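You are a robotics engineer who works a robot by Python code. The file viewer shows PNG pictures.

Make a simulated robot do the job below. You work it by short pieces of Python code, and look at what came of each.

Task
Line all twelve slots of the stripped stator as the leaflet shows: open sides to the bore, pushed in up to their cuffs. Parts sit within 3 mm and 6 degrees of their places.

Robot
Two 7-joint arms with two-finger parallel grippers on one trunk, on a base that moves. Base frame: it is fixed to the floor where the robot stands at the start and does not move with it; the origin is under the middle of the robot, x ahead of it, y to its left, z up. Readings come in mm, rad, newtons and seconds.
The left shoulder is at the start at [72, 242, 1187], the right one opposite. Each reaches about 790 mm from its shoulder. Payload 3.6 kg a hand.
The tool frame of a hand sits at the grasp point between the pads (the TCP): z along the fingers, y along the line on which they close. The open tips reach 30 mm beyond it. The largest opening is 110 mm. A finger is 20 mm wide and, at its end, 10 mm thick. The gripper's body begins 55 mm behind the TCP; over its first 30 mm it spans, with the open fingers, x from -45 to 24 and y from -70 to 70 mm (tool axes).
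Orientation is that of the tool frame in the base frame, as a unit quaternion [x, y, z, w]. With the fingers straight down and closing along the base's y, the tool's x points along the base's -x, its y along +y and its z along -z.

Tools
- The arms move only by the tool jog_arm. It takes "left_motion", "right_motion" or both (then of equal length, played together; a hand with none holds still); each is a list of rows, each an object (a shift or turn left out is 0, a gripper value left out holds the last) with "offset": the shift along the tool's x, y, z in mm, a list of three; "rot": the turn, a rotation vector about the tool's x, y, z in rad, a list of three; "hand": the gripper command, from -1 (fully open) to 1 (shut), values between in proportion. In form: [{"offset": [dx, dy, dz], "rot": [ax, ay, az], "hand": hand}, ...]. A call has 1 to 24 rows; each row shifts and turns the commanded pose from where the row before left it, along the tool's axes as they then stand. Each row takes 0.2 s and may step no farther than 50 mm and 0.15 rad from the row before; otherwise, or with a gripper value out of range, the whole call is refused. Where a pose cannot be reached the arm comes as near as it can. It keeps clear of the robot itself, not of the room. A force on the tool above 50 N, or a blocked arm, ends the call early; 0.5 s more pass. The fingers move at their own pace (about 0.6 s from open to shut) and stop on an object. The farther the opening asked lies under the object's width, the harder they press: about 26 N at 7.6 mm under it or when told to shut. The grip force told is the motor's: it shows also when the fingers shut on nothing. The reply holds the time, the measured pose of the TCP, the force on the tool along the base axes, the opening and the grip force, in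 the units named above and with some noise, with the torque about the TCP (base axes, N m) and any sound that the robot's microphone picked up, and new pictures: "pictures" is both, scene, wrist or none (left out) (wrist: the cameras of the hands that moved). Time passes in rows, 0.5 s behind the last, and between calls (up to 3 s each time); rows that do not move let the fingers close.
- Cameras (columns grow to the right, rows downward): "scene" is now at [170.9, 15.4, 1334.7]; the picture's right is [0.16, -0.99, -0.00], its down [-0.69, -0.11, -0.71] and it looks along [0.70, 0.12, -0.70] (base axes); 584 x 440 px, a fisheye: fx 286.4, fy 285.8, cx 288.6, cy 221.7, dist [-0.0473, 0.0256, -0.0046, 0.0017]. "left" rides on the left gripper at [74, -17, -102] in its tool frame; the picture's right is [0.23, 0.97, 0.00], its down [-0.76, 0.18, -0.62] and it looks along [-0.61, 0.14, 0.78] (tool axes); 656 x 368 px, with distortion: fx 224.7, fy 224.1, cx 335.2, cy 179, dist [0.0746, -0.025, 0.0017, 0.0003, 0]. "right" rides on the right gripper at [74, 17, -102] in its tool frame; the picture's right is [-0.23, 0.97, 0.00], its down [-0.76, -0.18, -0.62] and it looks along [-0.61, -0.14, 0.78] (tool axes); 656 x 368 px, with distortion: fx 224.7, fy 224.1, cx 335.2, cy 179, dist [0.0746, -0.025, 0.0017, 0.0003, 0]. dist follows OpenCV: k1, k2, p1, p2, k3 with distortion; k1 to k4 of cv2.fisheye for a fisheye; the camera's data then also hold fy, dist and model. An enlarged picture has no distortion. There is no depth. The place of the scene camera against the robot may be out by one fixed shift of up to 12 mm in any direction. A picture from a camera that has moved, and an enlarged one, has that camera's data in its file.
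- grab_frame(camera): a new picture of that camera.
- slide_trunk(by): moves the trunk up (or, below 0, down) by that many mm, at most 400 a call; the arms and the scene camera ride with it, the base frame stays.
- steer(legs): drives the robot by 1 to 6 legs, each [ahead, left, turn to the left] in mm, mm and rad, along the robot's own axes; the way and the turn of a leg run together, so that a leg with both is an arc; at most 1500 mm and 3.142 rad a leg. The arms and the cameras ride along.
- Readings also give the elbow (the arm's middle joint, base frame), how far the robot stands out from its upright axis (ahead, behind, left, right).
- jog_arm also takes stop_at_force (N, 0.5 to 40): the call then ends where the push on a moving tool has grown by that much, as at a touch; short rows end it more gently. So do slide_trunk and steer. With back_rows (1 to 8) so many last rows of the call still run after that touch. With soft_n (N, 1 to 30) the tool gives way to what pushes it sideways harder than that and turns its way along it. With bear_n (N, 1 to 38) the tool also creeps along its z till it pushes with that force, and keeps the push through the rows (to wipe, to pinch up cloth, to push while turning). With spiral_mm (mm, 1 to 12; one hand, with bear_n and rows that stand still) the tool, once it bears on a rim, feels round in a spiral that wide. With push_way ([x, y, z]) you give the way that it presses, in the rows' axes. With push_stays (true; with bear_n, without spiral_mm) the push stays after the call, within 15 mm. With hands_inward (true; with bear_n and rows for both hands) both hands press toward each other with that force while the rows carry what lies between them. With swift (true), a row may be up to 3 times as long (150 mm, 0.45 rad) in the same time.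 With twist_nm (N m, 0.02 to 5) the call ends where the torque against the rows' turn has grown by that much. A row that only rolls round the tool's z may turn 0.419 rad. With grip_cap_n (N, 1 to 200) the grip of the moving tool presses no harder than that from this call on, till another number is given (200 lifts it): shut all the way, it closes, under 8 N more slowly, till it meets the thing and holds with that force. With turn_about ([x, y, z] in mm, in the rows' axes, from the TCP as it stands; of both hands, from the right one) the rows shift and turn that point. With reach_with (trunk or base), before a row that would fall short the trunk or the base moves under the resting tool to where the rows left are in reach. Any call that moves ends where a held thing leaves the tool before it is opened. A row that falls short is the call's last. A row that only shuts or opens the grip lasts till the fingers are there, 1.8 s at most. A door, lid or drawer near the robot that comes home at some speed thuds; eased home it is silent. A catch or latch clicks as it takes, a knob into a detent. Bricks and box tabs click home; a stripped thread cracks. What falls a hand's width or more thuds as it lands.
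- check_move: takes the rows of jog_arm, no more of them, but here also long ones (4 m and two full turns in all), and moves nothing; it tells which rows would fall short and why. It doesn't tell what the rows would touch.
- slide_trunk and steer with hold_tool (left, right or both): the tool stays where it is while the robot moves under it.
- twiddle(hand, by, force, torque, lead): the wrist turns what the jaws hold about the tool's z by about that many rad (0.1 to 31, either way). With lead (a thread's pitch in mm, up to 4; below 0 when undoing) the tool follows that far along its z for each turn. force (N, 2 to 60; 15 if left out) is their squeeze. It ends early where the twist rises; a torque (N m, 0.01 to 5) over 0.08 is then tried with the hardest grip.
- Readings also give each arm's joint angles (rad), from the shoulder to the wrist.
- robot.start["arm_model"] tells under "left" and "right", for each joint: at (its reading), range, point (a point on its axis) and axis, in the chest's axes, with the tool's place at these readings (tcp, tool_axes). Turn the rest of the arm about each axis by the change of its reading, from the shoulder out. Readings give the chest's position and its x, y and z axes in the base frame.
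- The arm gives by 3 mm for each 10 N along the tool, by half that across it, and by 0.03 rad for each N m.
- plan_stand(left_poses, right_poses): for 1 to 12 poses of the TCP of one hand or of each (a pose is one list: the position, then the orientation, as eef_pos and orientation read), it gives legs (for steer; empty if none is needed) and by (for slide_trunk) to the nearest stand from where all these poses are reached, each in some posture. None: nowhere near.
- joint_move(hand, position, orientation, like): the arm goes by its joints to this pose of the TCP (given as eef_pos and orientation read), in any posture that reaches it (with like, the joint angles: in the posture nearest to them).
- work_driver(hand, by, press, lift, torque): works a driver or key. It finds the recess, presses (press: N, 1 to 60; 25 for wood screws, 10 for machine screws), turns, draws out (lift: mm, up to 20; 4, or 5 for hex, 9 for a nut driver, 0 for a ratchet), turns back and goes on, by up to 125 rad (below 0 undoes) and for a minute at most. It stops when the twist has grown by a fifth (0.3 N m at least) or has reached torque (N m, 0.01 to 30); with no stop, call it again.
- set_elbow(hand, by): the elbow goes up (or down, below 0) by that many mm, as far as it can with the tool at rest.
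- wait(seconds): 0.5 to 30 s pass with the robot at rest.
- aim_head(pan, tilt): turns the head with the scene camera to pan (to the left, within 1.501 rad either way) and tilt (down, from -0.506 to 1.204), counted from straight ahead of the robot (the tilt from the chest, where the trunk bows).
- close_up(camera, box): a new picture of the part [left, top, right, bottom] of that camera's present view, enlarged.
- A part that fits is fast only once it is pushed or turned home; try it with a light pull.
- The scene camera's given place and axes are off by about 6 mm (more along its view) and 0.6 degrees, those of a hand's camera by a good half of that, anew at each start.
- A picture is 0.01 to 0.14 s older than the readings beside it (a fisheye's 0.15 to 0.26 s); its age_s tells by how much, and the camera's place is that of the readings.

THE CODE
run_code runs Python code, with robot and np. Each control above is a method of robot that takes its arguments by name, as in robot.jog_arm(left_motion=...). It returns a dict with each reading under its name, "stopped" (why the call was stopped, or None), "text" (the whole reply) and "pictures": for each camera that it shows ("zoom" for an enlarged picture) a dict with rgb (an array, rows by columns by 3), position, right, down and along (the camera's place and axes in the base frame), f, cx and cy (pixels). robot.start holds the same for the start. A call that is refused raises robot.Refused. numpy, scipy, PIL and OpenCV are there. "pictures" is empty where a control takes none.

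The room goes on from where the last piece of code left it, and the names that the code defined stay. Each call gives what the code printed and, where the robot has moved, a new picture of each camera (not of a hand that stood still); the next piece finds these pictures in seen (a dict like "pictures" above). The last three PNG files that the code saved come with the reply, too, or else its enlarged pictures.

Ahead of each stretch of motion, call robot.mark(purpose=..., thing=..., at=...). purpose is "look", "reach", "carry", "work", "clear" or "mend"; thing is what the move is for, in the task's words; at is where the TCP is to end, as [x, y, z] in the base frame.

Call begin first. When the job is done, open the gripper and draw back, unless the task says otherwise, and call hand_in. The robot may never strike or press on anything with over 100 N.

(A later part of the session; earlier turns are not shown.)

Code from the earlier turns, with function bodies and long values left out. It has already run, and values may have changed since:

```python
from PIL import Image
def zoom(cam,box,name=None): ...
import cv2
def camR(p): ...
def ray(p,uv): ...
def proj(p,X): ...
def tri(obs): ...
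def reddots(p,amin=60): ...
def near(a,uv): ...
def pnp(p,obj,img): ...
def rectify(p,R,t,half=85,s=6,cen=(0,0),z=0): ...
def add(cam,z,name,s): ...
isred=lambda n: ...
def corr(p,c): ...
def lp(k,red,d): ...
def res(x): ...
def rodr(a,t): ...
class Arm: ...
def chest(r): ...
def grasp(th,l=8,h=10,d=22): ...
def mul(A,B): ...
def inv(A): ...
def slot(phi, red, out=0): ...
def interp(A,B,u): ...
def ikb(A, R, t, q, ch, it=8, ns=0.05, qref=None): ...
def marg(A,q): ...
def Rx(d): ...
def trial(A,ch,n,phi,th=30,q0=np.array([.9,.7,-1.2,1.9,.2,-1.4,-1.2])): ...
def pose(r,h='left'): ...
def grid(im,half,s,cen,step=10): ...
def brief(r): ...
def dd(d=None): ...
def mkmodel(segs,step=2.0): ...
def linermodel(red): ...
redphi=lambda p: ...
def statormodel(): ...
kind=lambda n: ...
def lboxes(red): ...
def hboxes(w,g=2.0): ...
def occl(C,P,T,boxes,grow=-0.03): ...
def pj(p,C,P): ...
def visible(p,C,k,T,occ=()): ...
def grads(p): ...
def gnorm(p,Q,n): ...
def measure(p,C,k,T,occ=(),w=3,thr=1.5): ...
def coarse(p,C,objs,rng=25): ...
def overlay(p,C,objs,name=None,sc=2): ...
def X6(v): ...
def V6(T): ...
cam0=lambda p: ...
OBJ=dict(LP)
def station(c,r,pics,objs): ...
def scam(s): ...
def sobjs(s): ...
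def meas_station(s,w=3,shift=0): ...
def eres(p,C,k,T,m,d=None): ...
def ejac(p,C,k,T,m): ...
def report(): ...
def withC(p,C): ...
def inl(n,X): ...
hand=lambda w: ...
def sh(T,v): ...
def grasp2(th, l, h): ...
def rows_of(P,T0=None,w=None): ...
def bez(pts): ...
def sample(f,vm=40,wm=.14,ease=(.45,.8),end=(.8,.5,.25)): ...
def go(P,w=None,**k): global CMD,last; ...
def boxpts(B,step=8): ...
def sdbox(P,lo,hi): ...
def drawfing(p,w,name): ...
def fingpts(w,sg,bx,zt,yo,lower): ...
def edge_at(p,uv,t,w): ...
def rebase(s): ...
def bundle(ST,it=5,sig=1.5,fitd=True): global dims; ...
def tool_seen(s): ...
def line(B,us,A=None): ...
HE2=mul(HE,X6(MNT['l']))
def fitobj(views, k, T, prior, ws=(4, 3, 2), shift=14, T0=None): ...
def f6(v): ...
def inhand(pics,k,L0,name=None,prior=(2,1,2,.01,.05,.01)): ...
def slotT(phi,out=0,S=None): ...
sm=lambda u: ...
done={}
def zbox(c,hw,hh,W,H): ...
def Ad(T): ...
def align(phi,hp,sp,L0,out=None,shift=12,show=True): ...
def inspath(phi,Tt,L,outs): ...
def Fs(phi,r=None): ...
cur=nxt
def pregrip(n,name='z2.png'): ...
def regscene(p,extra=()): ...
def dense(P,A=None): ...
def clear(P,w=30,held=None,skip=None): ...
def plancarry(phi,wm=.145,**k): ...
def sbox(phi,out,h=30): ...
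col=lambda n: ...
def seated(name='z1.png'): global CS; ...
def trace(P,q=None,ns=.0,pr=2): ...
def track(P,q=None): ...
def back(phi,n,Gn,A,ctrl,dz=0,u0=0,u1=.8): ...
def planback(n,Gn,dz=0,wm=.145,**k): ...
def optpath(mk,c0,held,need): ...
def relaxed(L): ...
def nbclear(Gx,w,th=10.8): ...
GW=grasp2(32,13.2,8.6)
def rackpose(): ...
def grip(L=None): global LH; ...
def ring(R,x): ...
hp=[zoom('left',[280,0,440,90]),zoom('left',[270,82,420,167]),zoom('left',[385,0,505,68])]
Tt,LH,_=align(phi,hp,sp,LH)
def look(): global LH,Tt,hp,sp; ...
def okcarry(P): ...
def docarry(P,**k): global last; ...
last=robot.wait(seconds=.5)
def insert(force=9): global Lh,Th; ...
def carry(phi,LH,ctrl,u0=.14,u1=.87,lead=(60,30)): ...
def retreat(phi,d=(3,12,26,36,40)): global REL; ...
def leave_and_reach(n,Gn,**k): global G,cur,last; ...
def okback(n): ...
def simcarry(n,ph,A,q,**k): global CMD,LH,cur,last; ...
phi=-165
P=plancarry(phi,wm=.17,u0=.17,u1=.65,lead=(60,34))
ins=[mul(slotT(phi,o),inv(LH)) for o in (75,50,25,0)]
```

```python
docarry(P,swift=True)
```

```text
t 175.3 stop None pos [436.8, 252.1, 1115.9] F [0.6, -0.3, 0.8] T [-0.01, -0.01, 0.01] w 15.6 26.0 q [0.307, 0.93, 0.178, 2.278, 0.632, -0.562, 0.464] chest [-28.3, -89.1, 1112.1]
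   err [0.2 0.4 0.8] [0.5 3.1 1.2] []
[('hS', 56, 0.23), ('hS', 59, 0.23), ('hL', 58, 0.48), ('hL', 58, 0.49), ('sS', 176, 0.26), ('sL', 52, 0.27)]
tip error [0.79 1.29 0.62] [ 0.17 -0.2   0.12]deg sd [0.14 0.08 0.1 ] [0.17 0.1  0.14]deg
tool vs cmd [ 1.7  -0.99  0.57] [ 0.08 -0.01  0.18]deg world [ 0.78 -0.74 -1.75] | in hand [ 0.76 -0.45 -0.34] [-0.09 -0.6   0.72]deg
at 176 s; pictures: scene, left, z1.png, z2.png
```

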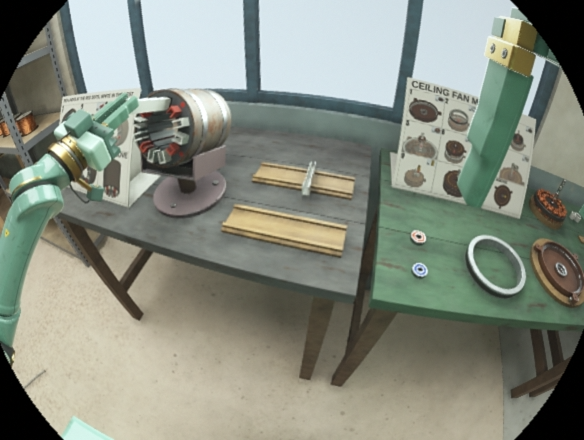

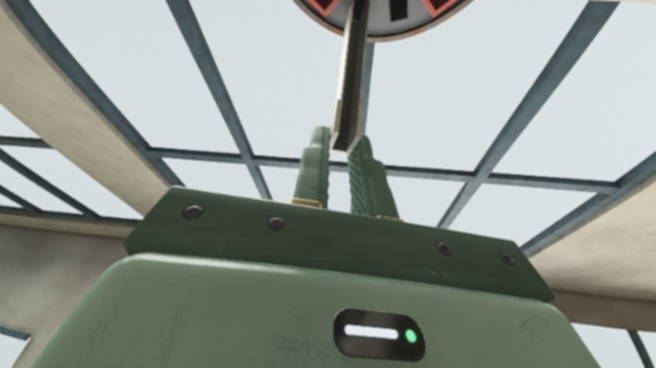

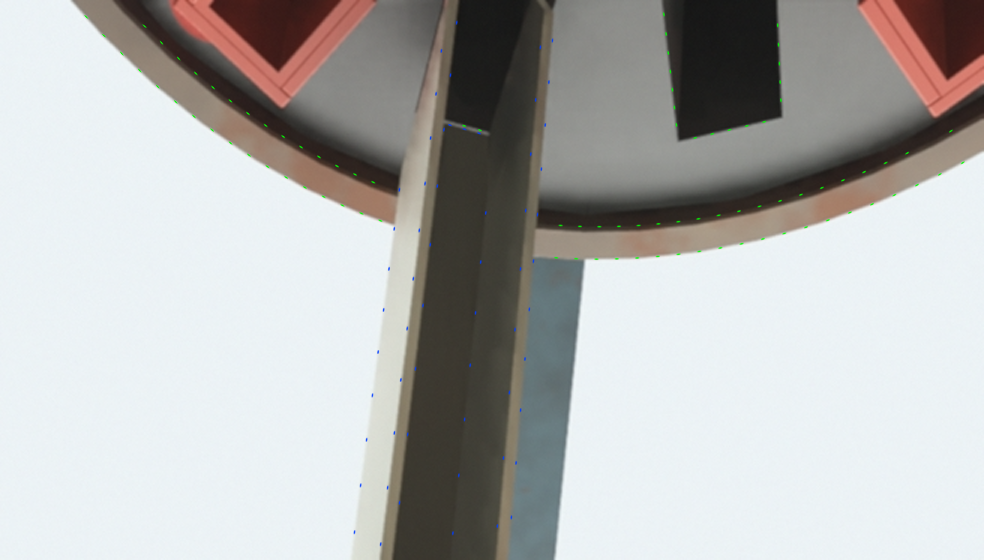

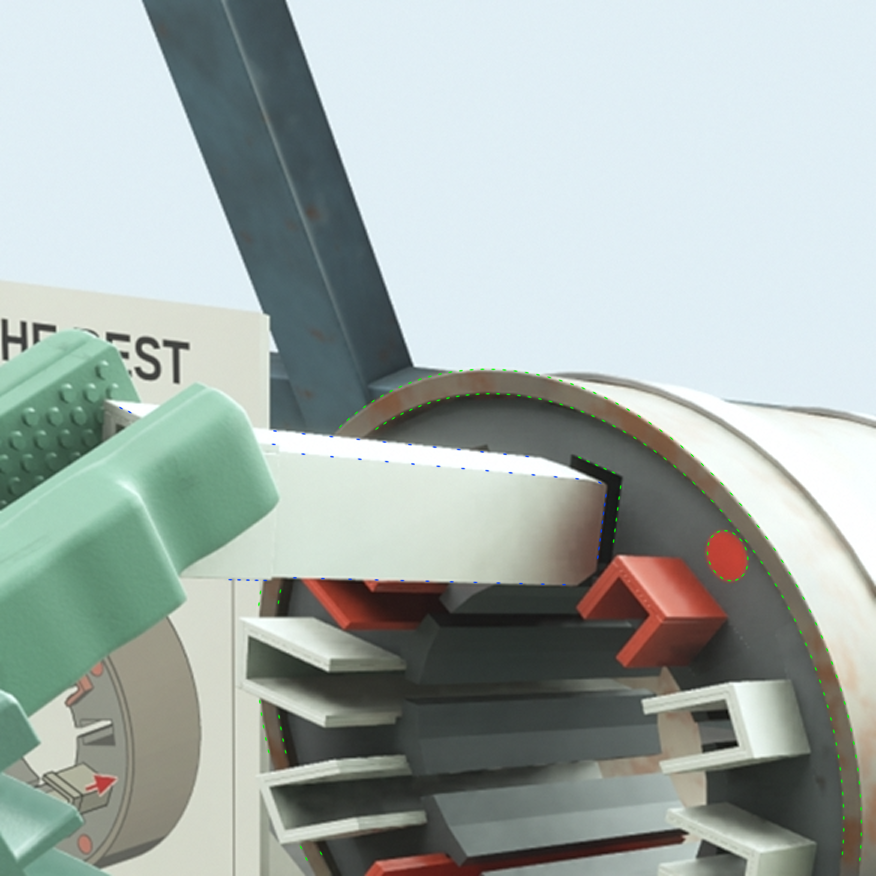

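```python
insert()
if not last['stopped']:
    BIAS=np.array([1.4,-.3,.7])
    P0,P=planback('F3',GW,wm=.18,u0=.12,u1=.7);q=track(P0+P)[0]
    simcarry('F3',-195,P[-1],q,u0=.17,u1=.65)
```

```text
t 181.1 stop None pos [530.7, 243.0, 1082.5] F [-1.2, -0.8, -0.3] T [0.0, 0.06, -0.08] w 15.6 25.9 q [0.628, 0.799, -0.157, 1.934, 0.529, -0.407, 0.321] chest [-28.4, -89.3, 1112.1]
   err [0.1 0.9 1.2] [-0.5 -2.2 -1.8] []
slot-frame force (array([-0.9,  1.1,  0.4]), array([ 0.02, -0.04,  0.09])) [-1.   0.8  0.3]
[('hS', 45, 0.03), ('hS', 8, 0.23), ('hS', 23, 0.03), ('hL', 43, 0.25), ('hL', 6, 0.75), ('sS', 127, 0.26)]
tip error [ 1.25 -0.37  0.03] [-0.25 -0.68  0.26]deg sd [0.23 0.43 0.78] [0.25 0.3  0.23]deg
tool vs cmd [ 0.91 -0.25  0.61] [-0.   -0.02 -0.09]deg world [ 0.77 -0.2  -0.8 ] | in hand [ 1.28 -0.59 -1.  ] [-0.06 -1.29  0.91]deg
23 {'stator': 22.9, 'cradle': 27.2, 'table': 46.6, 'leaf': 72.0, 'liners': 17.6, 'rack': 49.3, 'cuffs': 23.8} 
 {'stator': 147.1, 'cradle': 141.2, 'table': 2.8, 'leaf': 344.1, 'liners': 5.3, 'rack': 4.6, 'cuffs': 163.0} (array([ 1.7 ,  0.25, -1.97,  1.39,  0.69, -1.12, -1.11]), 'margin 0.33 err 0.0 step 0.17')
[[483, 231, 1094], [479, 199, 1081], [481, 160, 1064], [486, 132, 1049], [491, 111, 1037], [496, 93, 1027], [502, 77, 1017], [507, 63, 1008], [513, 51, 999], [518, 39, 990], [524, 29, 982], [529, 20, 974], [534, 11, 966], [539, 3, 958], [545, -4, 950], [550, -11, 941], [555, -17, 933], [561, -23, 922], [568, -30, 906], [579, -35, 879], [585, -36, 860], [588, -36, 851], [589, -36, 848]]
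every row is in reach
F3 -195 30 (array([ 0.44,  0.53,  0.25,  2.33,  0.58, -0.96,  0.8 ]), 'margin 0.08 err 0.0 step 0.18') (array([ 0.62,  0.43,  0.06,  1.98,  0.39, -0.72,  0.67]), 'margin 0.08 err 0.0 step 0.18')
at 181 s; pictures: scene, left, z1.png, z2.png
```

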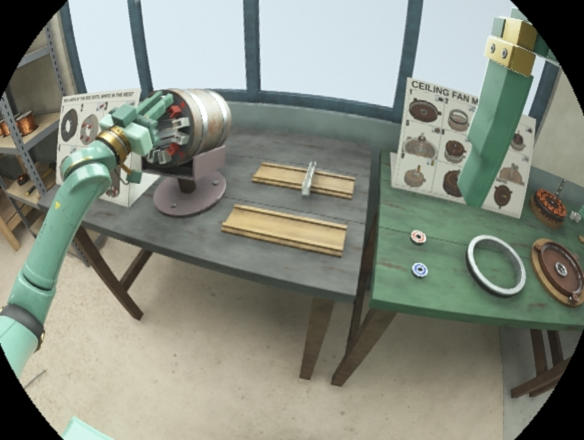

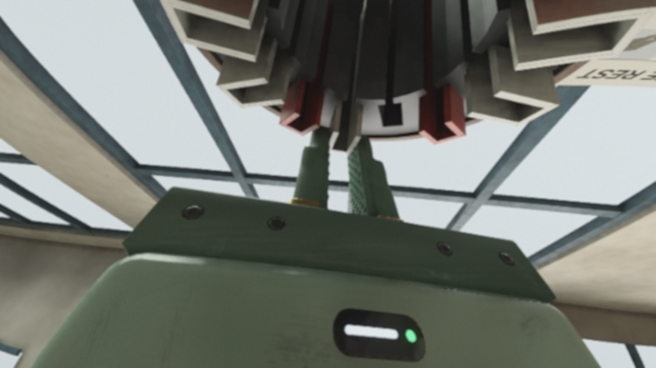

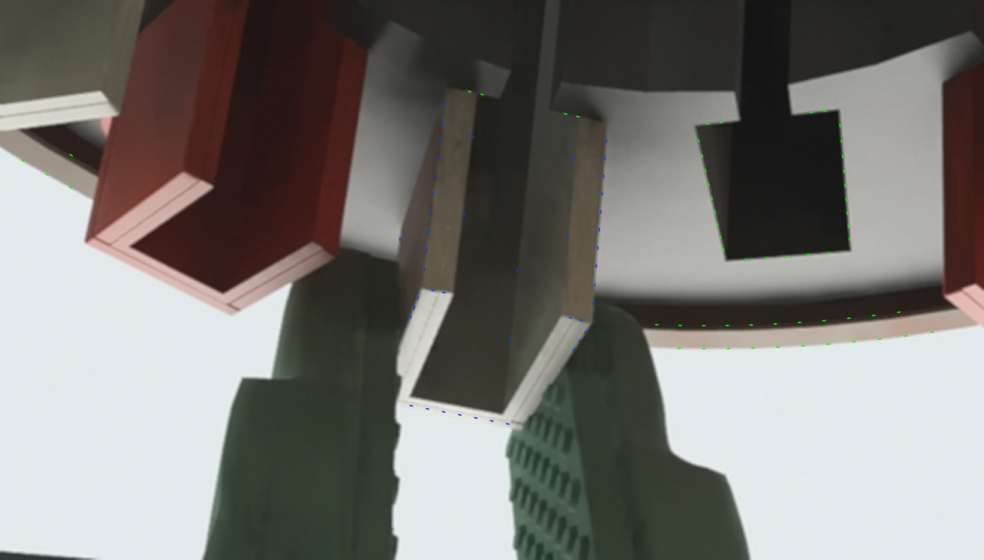

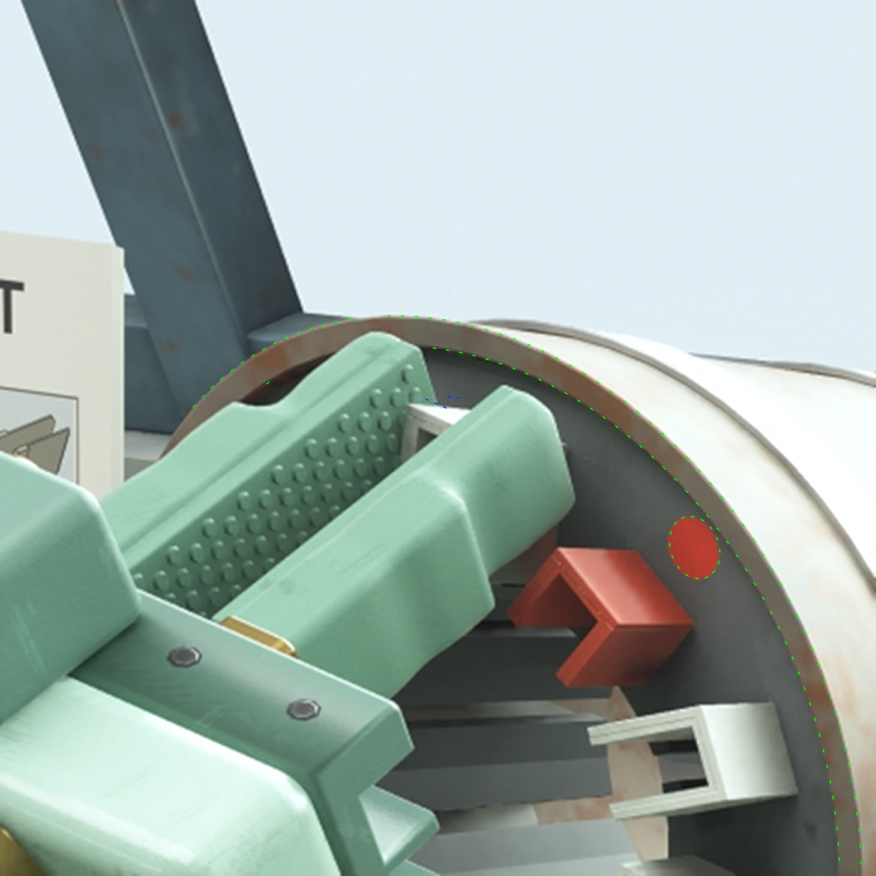

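```python
if okback('F3'): L=leave_and_reach('F3',GW,swift=True)
```

```text
t 182.9 stop None pos [493.8, 246.8, 1097.3] F [-0.6, 0.9, 0.8] T [-0.03, 0.0, 0.01] w 27.6 0.0 q [0.518, 0.85, -0.044, 2.08, 0.559, -0.483, 0.387] chest [-28.2, -89.2, 1112.1]
   err [0.5 1.1 1. ] [-0.5 -2.2 -1.8] []
t 187.8 stop None pos [590.2, -34.8, 848.6] F [0.2, -0.1, 0.6] T [0.03, -0.03, 0.03] w 27.6 0.0 q [1.719, 0.253, -1.976, 1.396, 0.698, -1.122, -1.1] chest [-28.5, -89.4, 1109.4]
   err [ 0.8 -1.1  0.5] [ 0.2 -0.2 -3.3] []
stator fit 328 0.48 cuff gaps {-45: (0.0, 54, 0.2), 45: (0.1, 65, 0.22), -135: (0.1, 60, 0.22), -225: (-0.1, 61, 0.18), 75: (-0.6, 72, 0.26), 15: (0.5, 50, 0.2), -15: (0.1, 43, 0.29), -75: (0.1, 66, 0.54), 105: (1.2, 73, 0.29), -105: (0.4, 68, 0.22), -165: (0.6, 62, 0.22)}
liner vs plan [-0.   -1.08 -0.72] [ 0.06 -0.14 -0.24]deg 153 0.24 sd [0.16 0.05 0.22] [0.08 0.08 0.03]deg
at 188 s; pictures: scene, left, z1.png, z2.png
```

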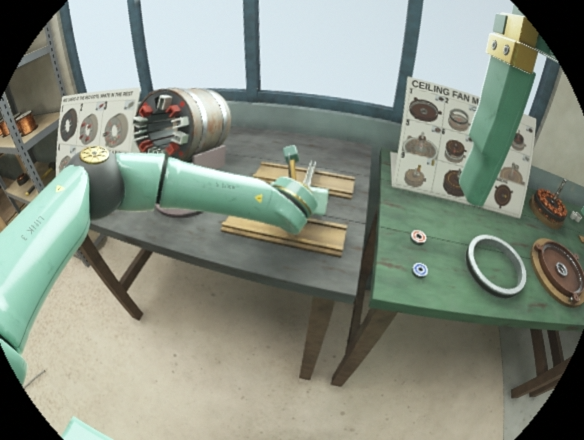

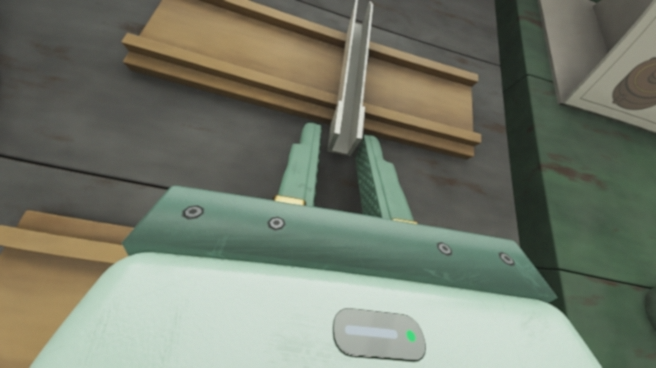

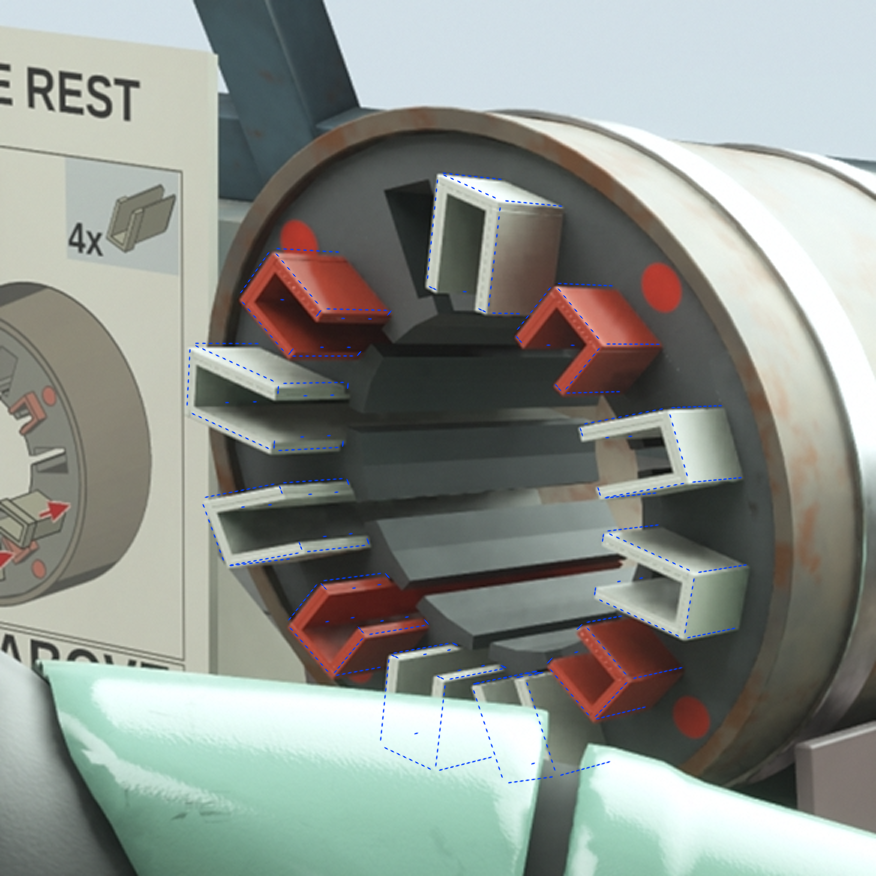

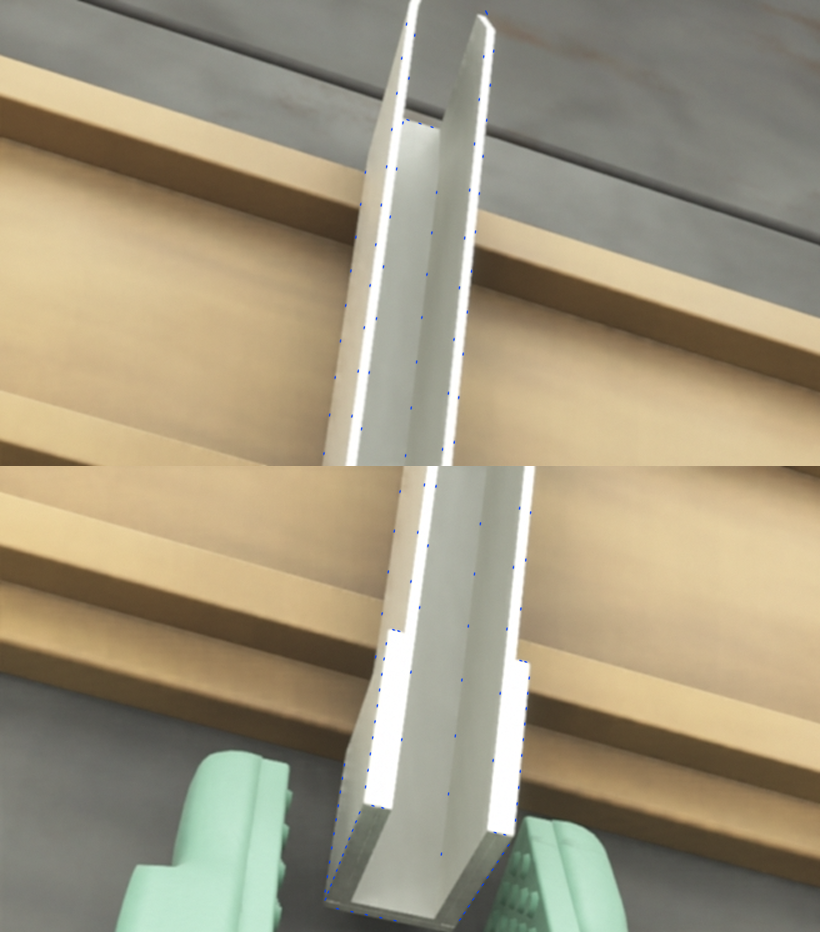

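```python
grip(sh(L,[0,0,.4]));phi=-195;BS=np.array([.8,-.8,-1.2])
P=plancarry(phi,wm=.2,u0=.17,u1=.65,lead=(62,38));ins=[mul(slotT(phi,o),inv(LH)) for o in (75,50,25,0)];trace(P+ins,pr=3);print(clear(ins[-1:],16),len(P)<=24 and okcarry(P))
print([clear([T],16,inv(LH))['cuffs'] for T in dense(P)[-12:]],[clear([T],16,inv(LH))['stator'] for T in dense(P)[-12:]])
```

```text
t 188.5 stop None pos [590.6, -36.2, 847.7] F [0.4, 0.7, -0.4] T [0.04, -0.03, -0.02] w 15.4 26.4 q [1.717, 0.25, -1.974, 1.395, 0.7, -1.124, -1.098] chest [-28.5, -89.4, 1109.4]
   err [ 0.6 -0.4  1.2] [ 0.2 -0.2 -3.3] []
liner vs plan [ 0.04 -0.28  0.65] [-0.03 -0.22  0.14]deg 128 0.24 sd [0.16 0.06 0.22] [0.1  0.08 0.04]deg
finger-neighbour room [2.55, 1.06]
24 {'stator': 18.3, 'cradle': 72.5, 'table': 37.8, 'leaf': 106.6, 'liners': 999.0, 'rack': 35.6, 'cuffs': 17.1} 9.1 (array([ 0.46,  0.53,  0.25,  2.33,  0.58, -0.98,  0.8 ]), 'margin 0.08 err 0.0 step 0.21')
[[587, -36, 867], [578, -31, 900], [565, -18, 938], [555, -6, 962], [547, 5, 981], [539, 17, 997], [532, 28, 1012], [525, 40, 1026], [519, 52, 1039], [512, 64, 1052], [505, 77, 1064], [498, 90, 1075], [492, 103, 1086], [485, 117, 1097], [477, 132, 1107], [470, 147, 1117], [462, 163, 1126], [454, 181, 1135], [445, 202, 1144], [431, 231, 1153], [414, 271, 1153], [416, 284, 1131], [431, 281, 1120], [439, 280, 1117]]
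every row is in reach
0 [ 1.76  0.27 -1.96  1.44  0.74 -1.15 -1.11] 0.0 [ 298.  208. 1081.] [426. -25. 968.]
3 [ 1.89  0.54 -1.84  1.77  0.83 -1.1  -1.03] 0.0 [ 272.  288. 1124.] [ 397.   35. 1059.]
6 [ 1.79  0.82 -1.64  1.93  0.7  -0.75 -0.82] 0.0 [ 224.  361. 1101.] [ 379.  117. 1081.]
9 [ 1.49  1.   -1.3   2.01  0.46 -0.46 -0.43] 0.0 [ 176.  399. 1053.] [ 360.  176. 1072.]
12 [ 0.96  0.98 -0.71  2.09  0.19 -0.37  0.05] 0.0 [134. 400. 978.] [ 334.  205. 1056.]
15 [ 0.62  0.74 -0.25  2.21  0.16 -0.49  0.37] 0.0 [106. 357. 898.] [ 304.  211. 1051.]
18 [ 0.55  0.45  0.02  2.35  0.29 -0.84  0.69] 0.0 [107. 287. 847.] [ 267.  212. 1076.]
21 [ 0.43  0.56  0.31  2.41  0.66 -1.05  0.84] 0.0 [ 70. 327. 857.] [ 229.  278. 1094.]
24 [ 0.5   0.5   0.19  2.25  0.53 -0.92  0.76] 0.0 [ 91. 306. 851.] [ 277.  271. 1071.]
27 [ 0.63  0.43  0.07  1.98  0.4  -0.73  0.67] 0.0 [128. 283. 856.] [ 347.  263. 1045.]
{'stator': 4.7, 'cradle': 74.8, 'table': 144.5, 'leaf': 46.6, 'liners': 999.0, 'rack': 170.7, 'cuffs': 2.8} True
[45.4, 39.3, 30.8, 26.0, 17.1, 22.6, 18.6, 16.7, 10.6, 9.1, 9.1, 9.1] [27.0, 23.4, 18.3, 20.3, 27.5, 37.8, 33.8, 30.0, 20.6, 11.2, 6.9, 2.5]
at 189 s; pictures: scene, left, 393_zoom.png, 394_zoom.png
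```

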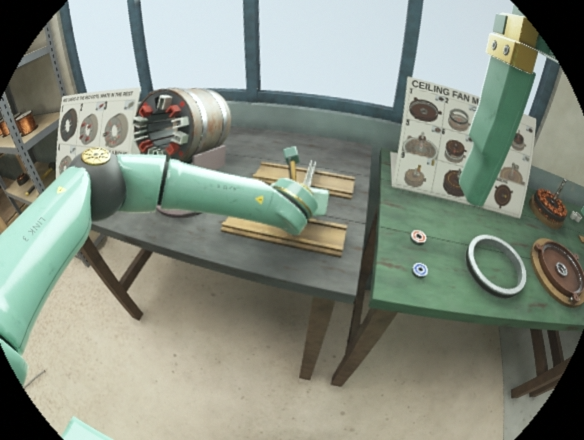

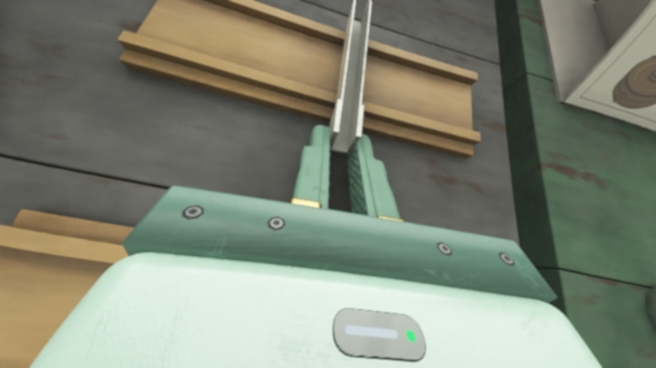

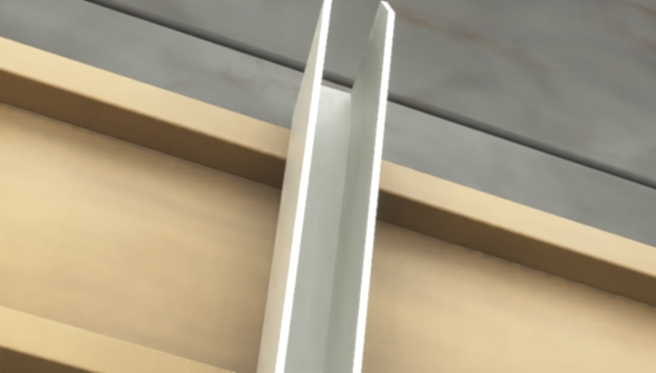

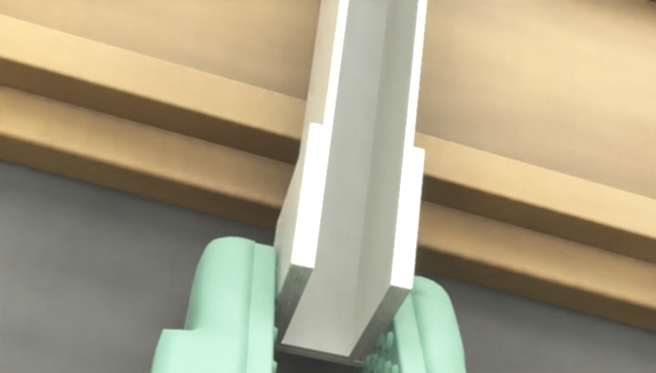

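```python
docarry(P,swift=True)
```

```text
t 193.7 stop None pos [441.8, 281.0, 1116.5] F [-0.9, 0.7, -0.3] T [0.02, -0.03, 0.01] w 15.4 26.2 q [0.456, 0.518, 0.25, 2.325, 0.581, -0.963, 0.782] chest [-28.4, -89.2, 1111.6]
   err [0.8 0.8 2.2] [ 2.2 -5.2 -1.6] []
[('hS', 30, 0.25), ('hS', 21, 0.25), ('hL', 60, 0.48), ('hL', 61, 0.51), ('sS', 120, 0.3), ('sL', 82, 0.5)]
tip error [ 1.07  0.5  -0.68] [ 0.34 -0.02 -0.02]deg sd [0.25 0.25 0.14] [0.2  0.11 0.16]deg
tool vs cmd [ 1.96 -1.1   0.55] [ 0.14 -0.28  0.14]deg world [ 0.9  -1.52 -1.49] | in hand [ 0.93 -0.35 -0.37] [ 0.12 -0.42  0.12]deg
at 194 s; pictures: scene, left, z1.png, z2.png
```

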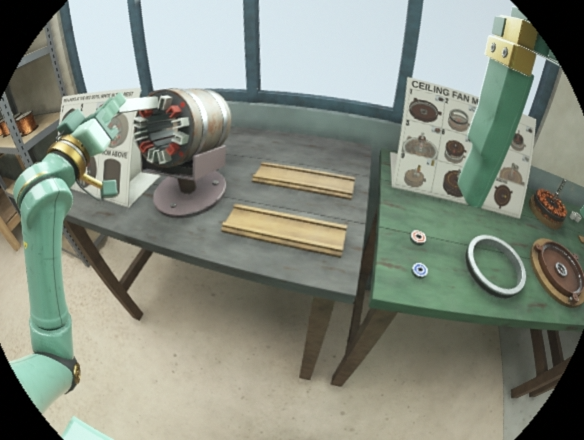

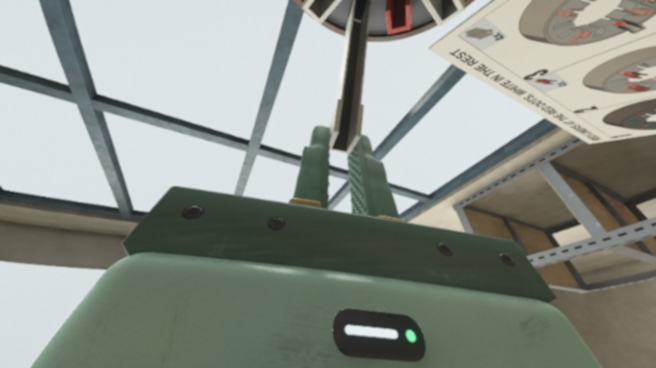

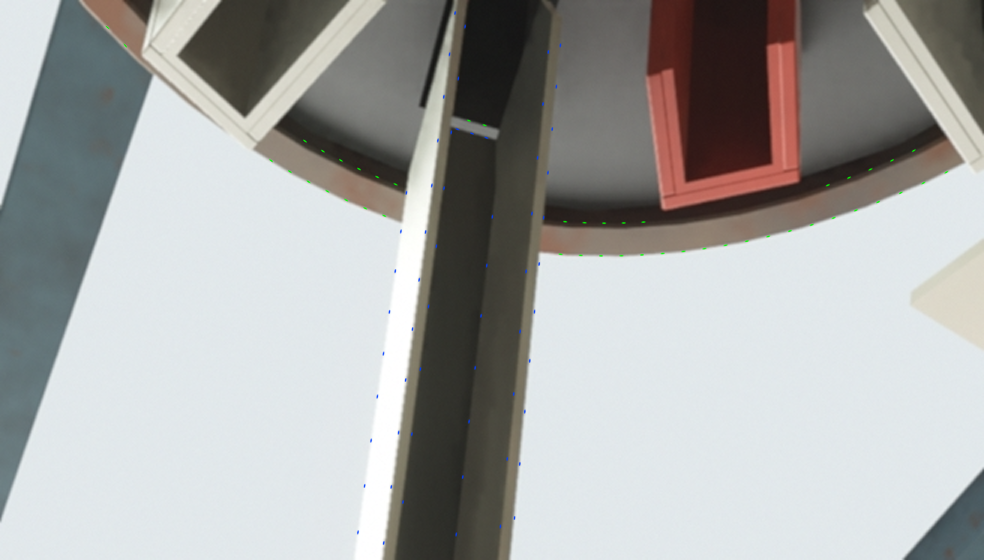

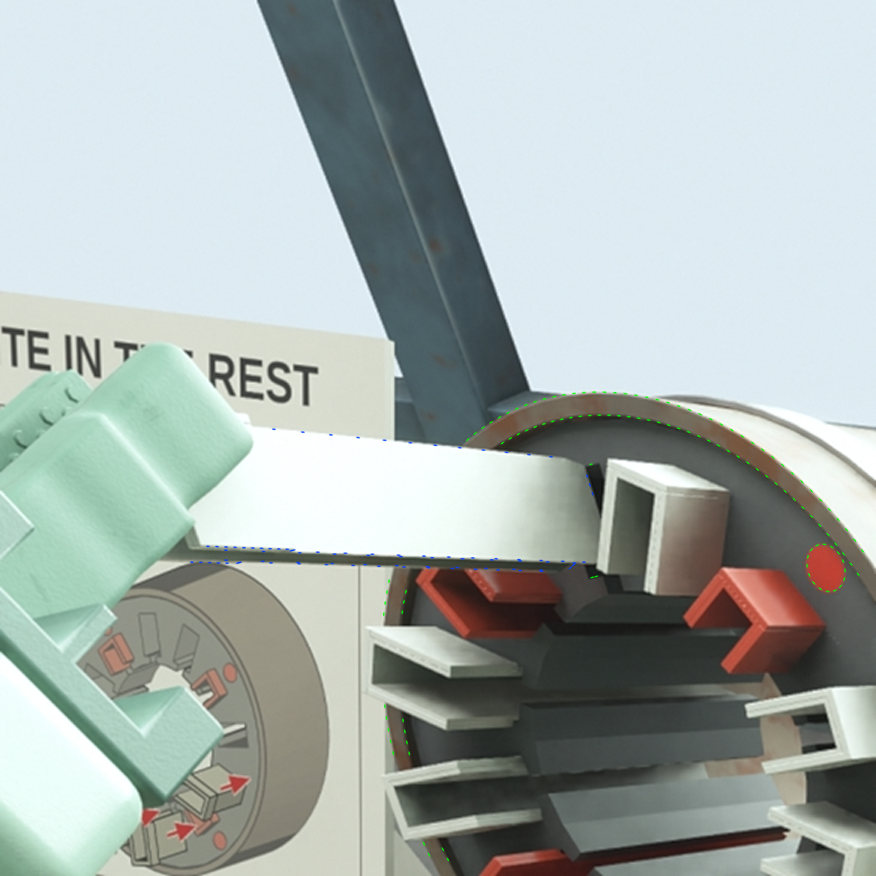

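```python
d=dd();Sx=(OBJ['S'][0]@Rx(phi),OBJ['S'][1]);Ch=mul(Tt,HE2)
X=np.array([[0,d['sa'],-r_] for r_ in np.linspace(56,66.5,10)])@Sx[0].T+Sx[1]
uv=pj(hp[0],Ch,X);t=uv[-1]-uv[0];t=np.tile(t/np.linalg.norm(t),(10,1));m,n=edge_at(hp[0],uv+[-2,0],t,4)
ppm=((pj(hp[0],Ch,X+Sx[0][:,1])-uv)*n).sum(1);off=((m-uv)*n).sum(1)/ppm;print(uv[[0,-1]]*1.5,off.round(2))
im=cv2.resize(hp[0]['rgb'][:130,250:400],None,fx=6,fy=6,interpolation=cv2.INTER_CUBIC)
for a in uv: cv2.circle(im,tuple(np.int32((a+.5-[250,0])*6).tolist()),2,(0,255,0),-1)
Image.fromarray(im).save('z1.png')
```

```text
[[443.803  15.864]
 [422.888  96.818]] [-0.39 -0.39 -0.39 -0.39 -0.4  -0.4  -0.4  -0.4  -0.41 -0.41]
at 194 s; pictures: z1.png
```

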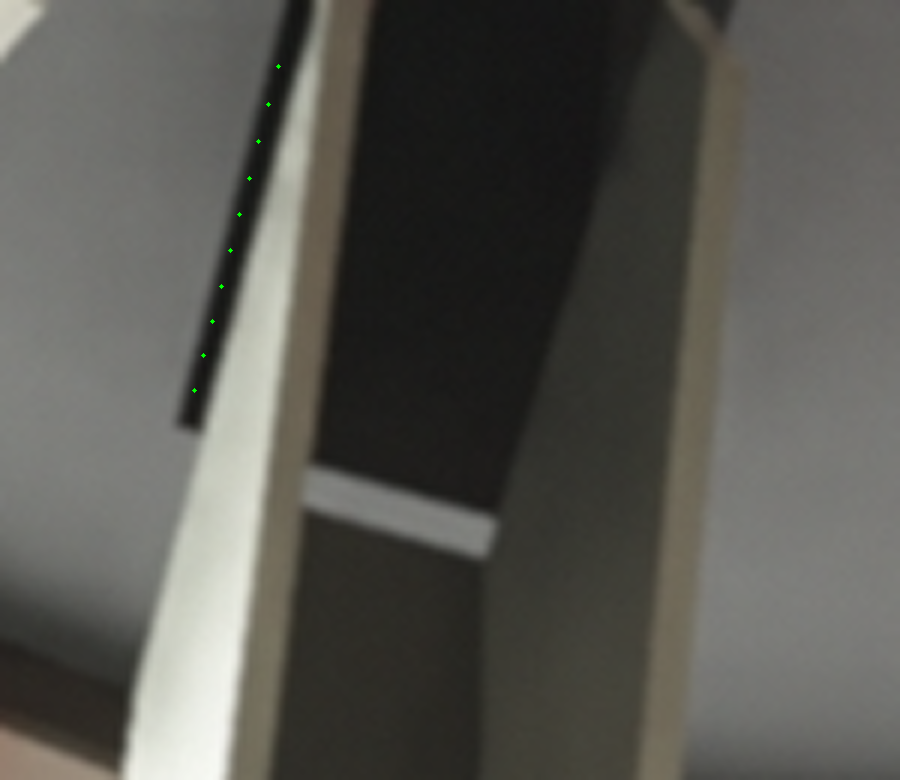

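```python
Tt=(Tt[0],Tt[1]-0.3*Sx[0][:,1]-0.5*Sx[0][:,0]);insert()
fin=[zoom('left',[150,0,330,115]),zoom('left',[400,0,610,125])]
```

```text
t 199.5 stop None pos [533.1, 271.5, 1082.5] F [-3.2, -0.1, 0.6] T [-0.05, 0.02, -0.05] w 15.4 25.9 q [0.625, 0.422, 0.077, 1.979, 0.405, -0.719, 0.654] chest [-28.9, -89.3, 1111.6]
   err [-0.6  1.2  0.6] [ 4.3 -4.7 -4.7] []
slot-frame force (array([-3.2,  0.3,  0.6]), array([-0.03, -0.03,  0.06])) [-2.4  0.7  0.9]
[('hS', 13, 0.35), ('hL', 44, 0.25), ('hL', 6, 0.28), ('sS', 75, 0.27)]
tip error [ 0.44 -0.38  0.05] [-0.34 -0.34  0.16]deg sd [0.62 0.61 1.2 ] [0.29 0.41 0.29]deg
tool vs cmd [ 0.55 -0.09 -0.04] [ 0.03  0.03 -0.01]deg world [ 0.07 -0.22 -0.51] | in hand [ 0.8  -0.37 -0.25] [-0.04 -0.45  0.29]deg
at 200 s; pictures: scene, left, z1.png, z2.png
```

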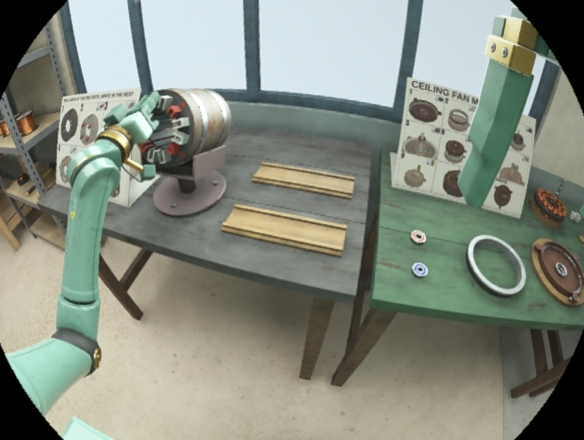

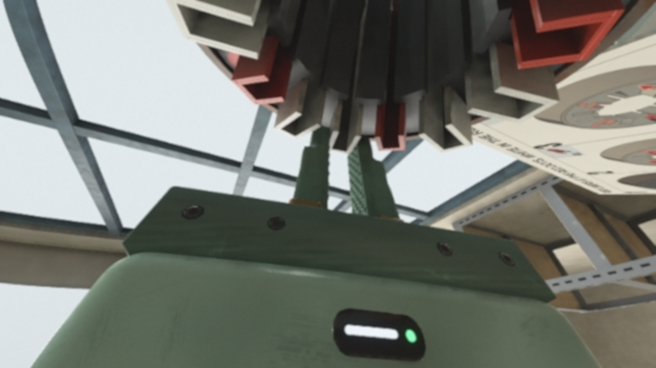

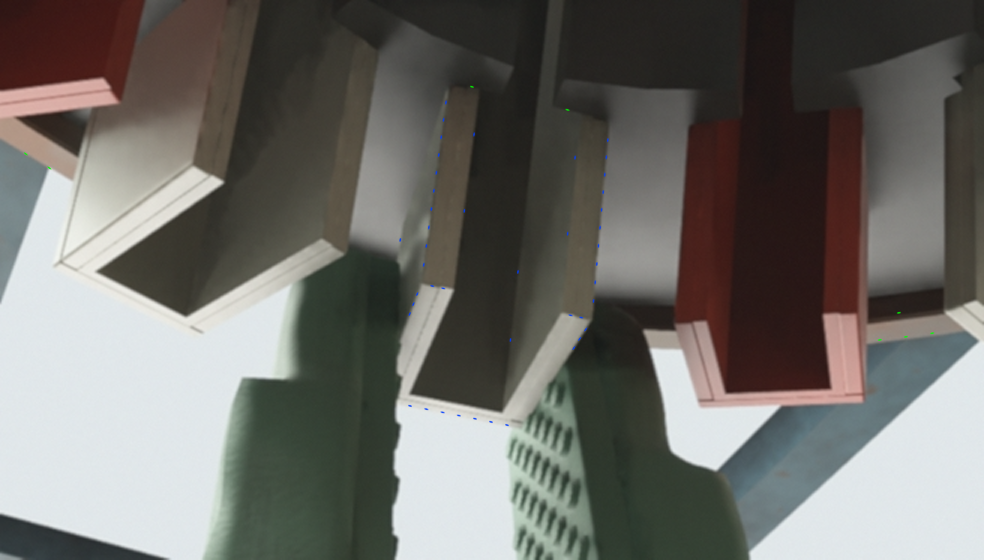

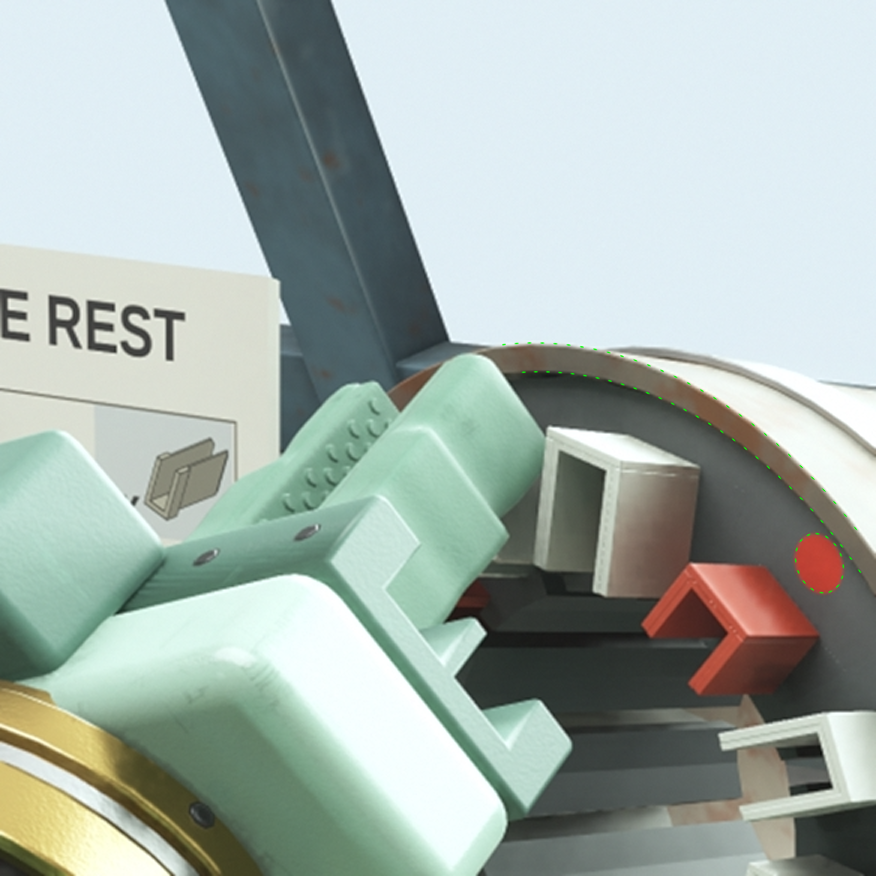

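```python
done[phi]=cur
P0=retreat(phi,(3,12,26,48,75,100,118,125));P0=[(R,t+[0,y,0]) for (R,t),y in zip(P0,(0,0,0,2,10,22,31,35))]
t=robot.check_move(left_motion=rows_of(P0))['text'];print(t,clear(P0[4:],110))
if t.startswith('every'):
    robot.mark(purpose="clear",thing="white liner",at=P0[-1][1].tolist())
    r=go([REL,REL]+P0,w=[0]+[18.9]*5+[60,110,110,110])
    last=robot.wait(seconds=.5)
    seated('z1.png');zoom('scene',[122,85,212,172],'z2.png')
```

```text
every row is in reach {'stator': 81.1, 'cradle': 133.9, 'table': 172.1, 'leaf': 25.2, 'liners': 999.0, 'rack': 220.3, 'cuffs': 64.0}
t 201.9 stop None pos [418.0, 318.4, 1126.9] F [0.2, 0.3, 0.1] T [-0.01, 0.01, 0.0] w 109.8 0.0 q [0.354, 0.639, 0.407, 2.334, 0.733, -0.922, 0.789] chest [-28.4, -89.2, 1111.5]
   err [-0.2 -0.   1.6] [ 3.9 -1.9 -4.7] []
stator fit 349 0.27 cuff gaps {-45: (0.0, 55, 0.23), 45: (0.1, 65, 0.22), -135: (0.1, 60, 0.23), -225: (-0.1, 54, 0.26), 75: (-0.6, 70, 0.2), 15: (0.5, 75, 0.23), -15: (0.5, 66, 0.25), -75: (0.2, 67, 0.26), 105: (1.3, 73, 0.32), -105: (0.4, 68, 0.23), -165: (-0.7, 62, 0.24), -195: (0.2, 64, 0.22)}
at 202 s; pictures: scene, left, z1.png, z2.png
```

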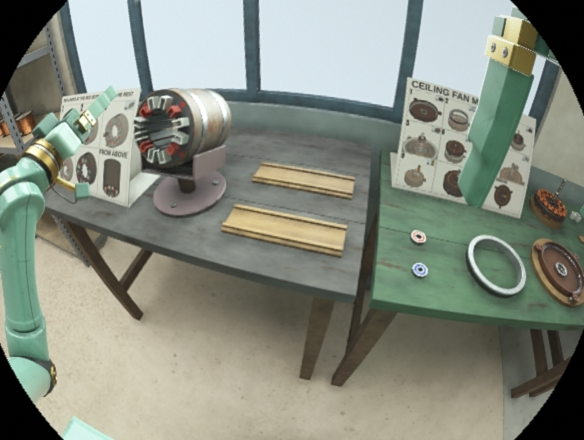

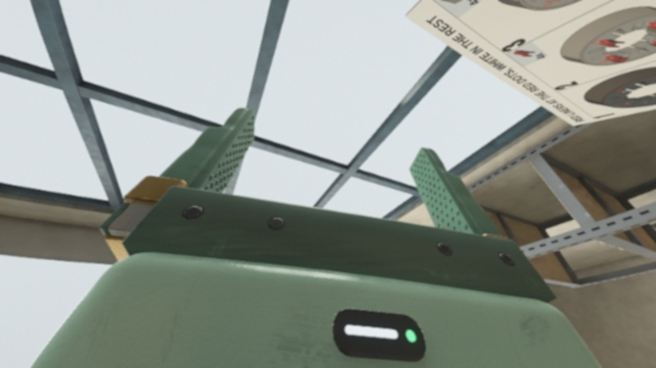

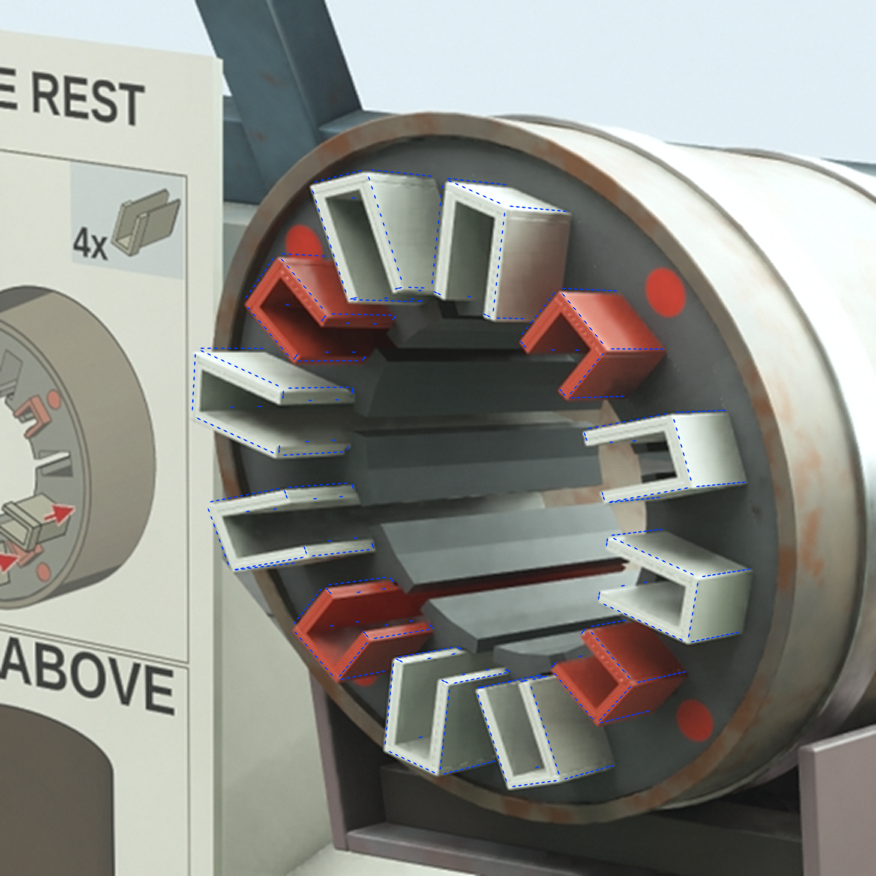

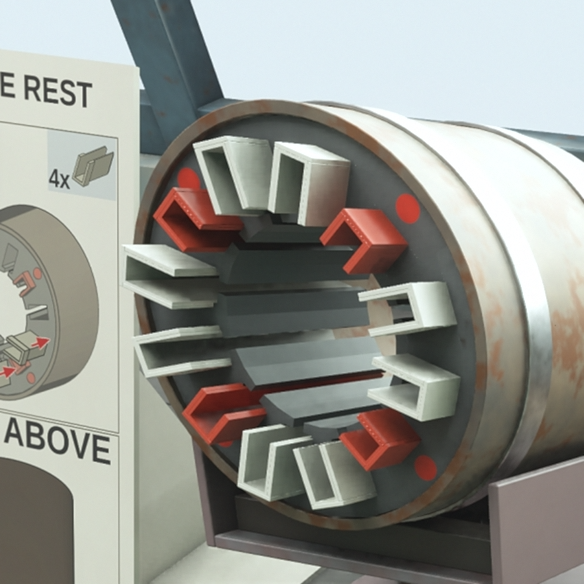

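Request:
hand_in()

```text
Handed in.
```

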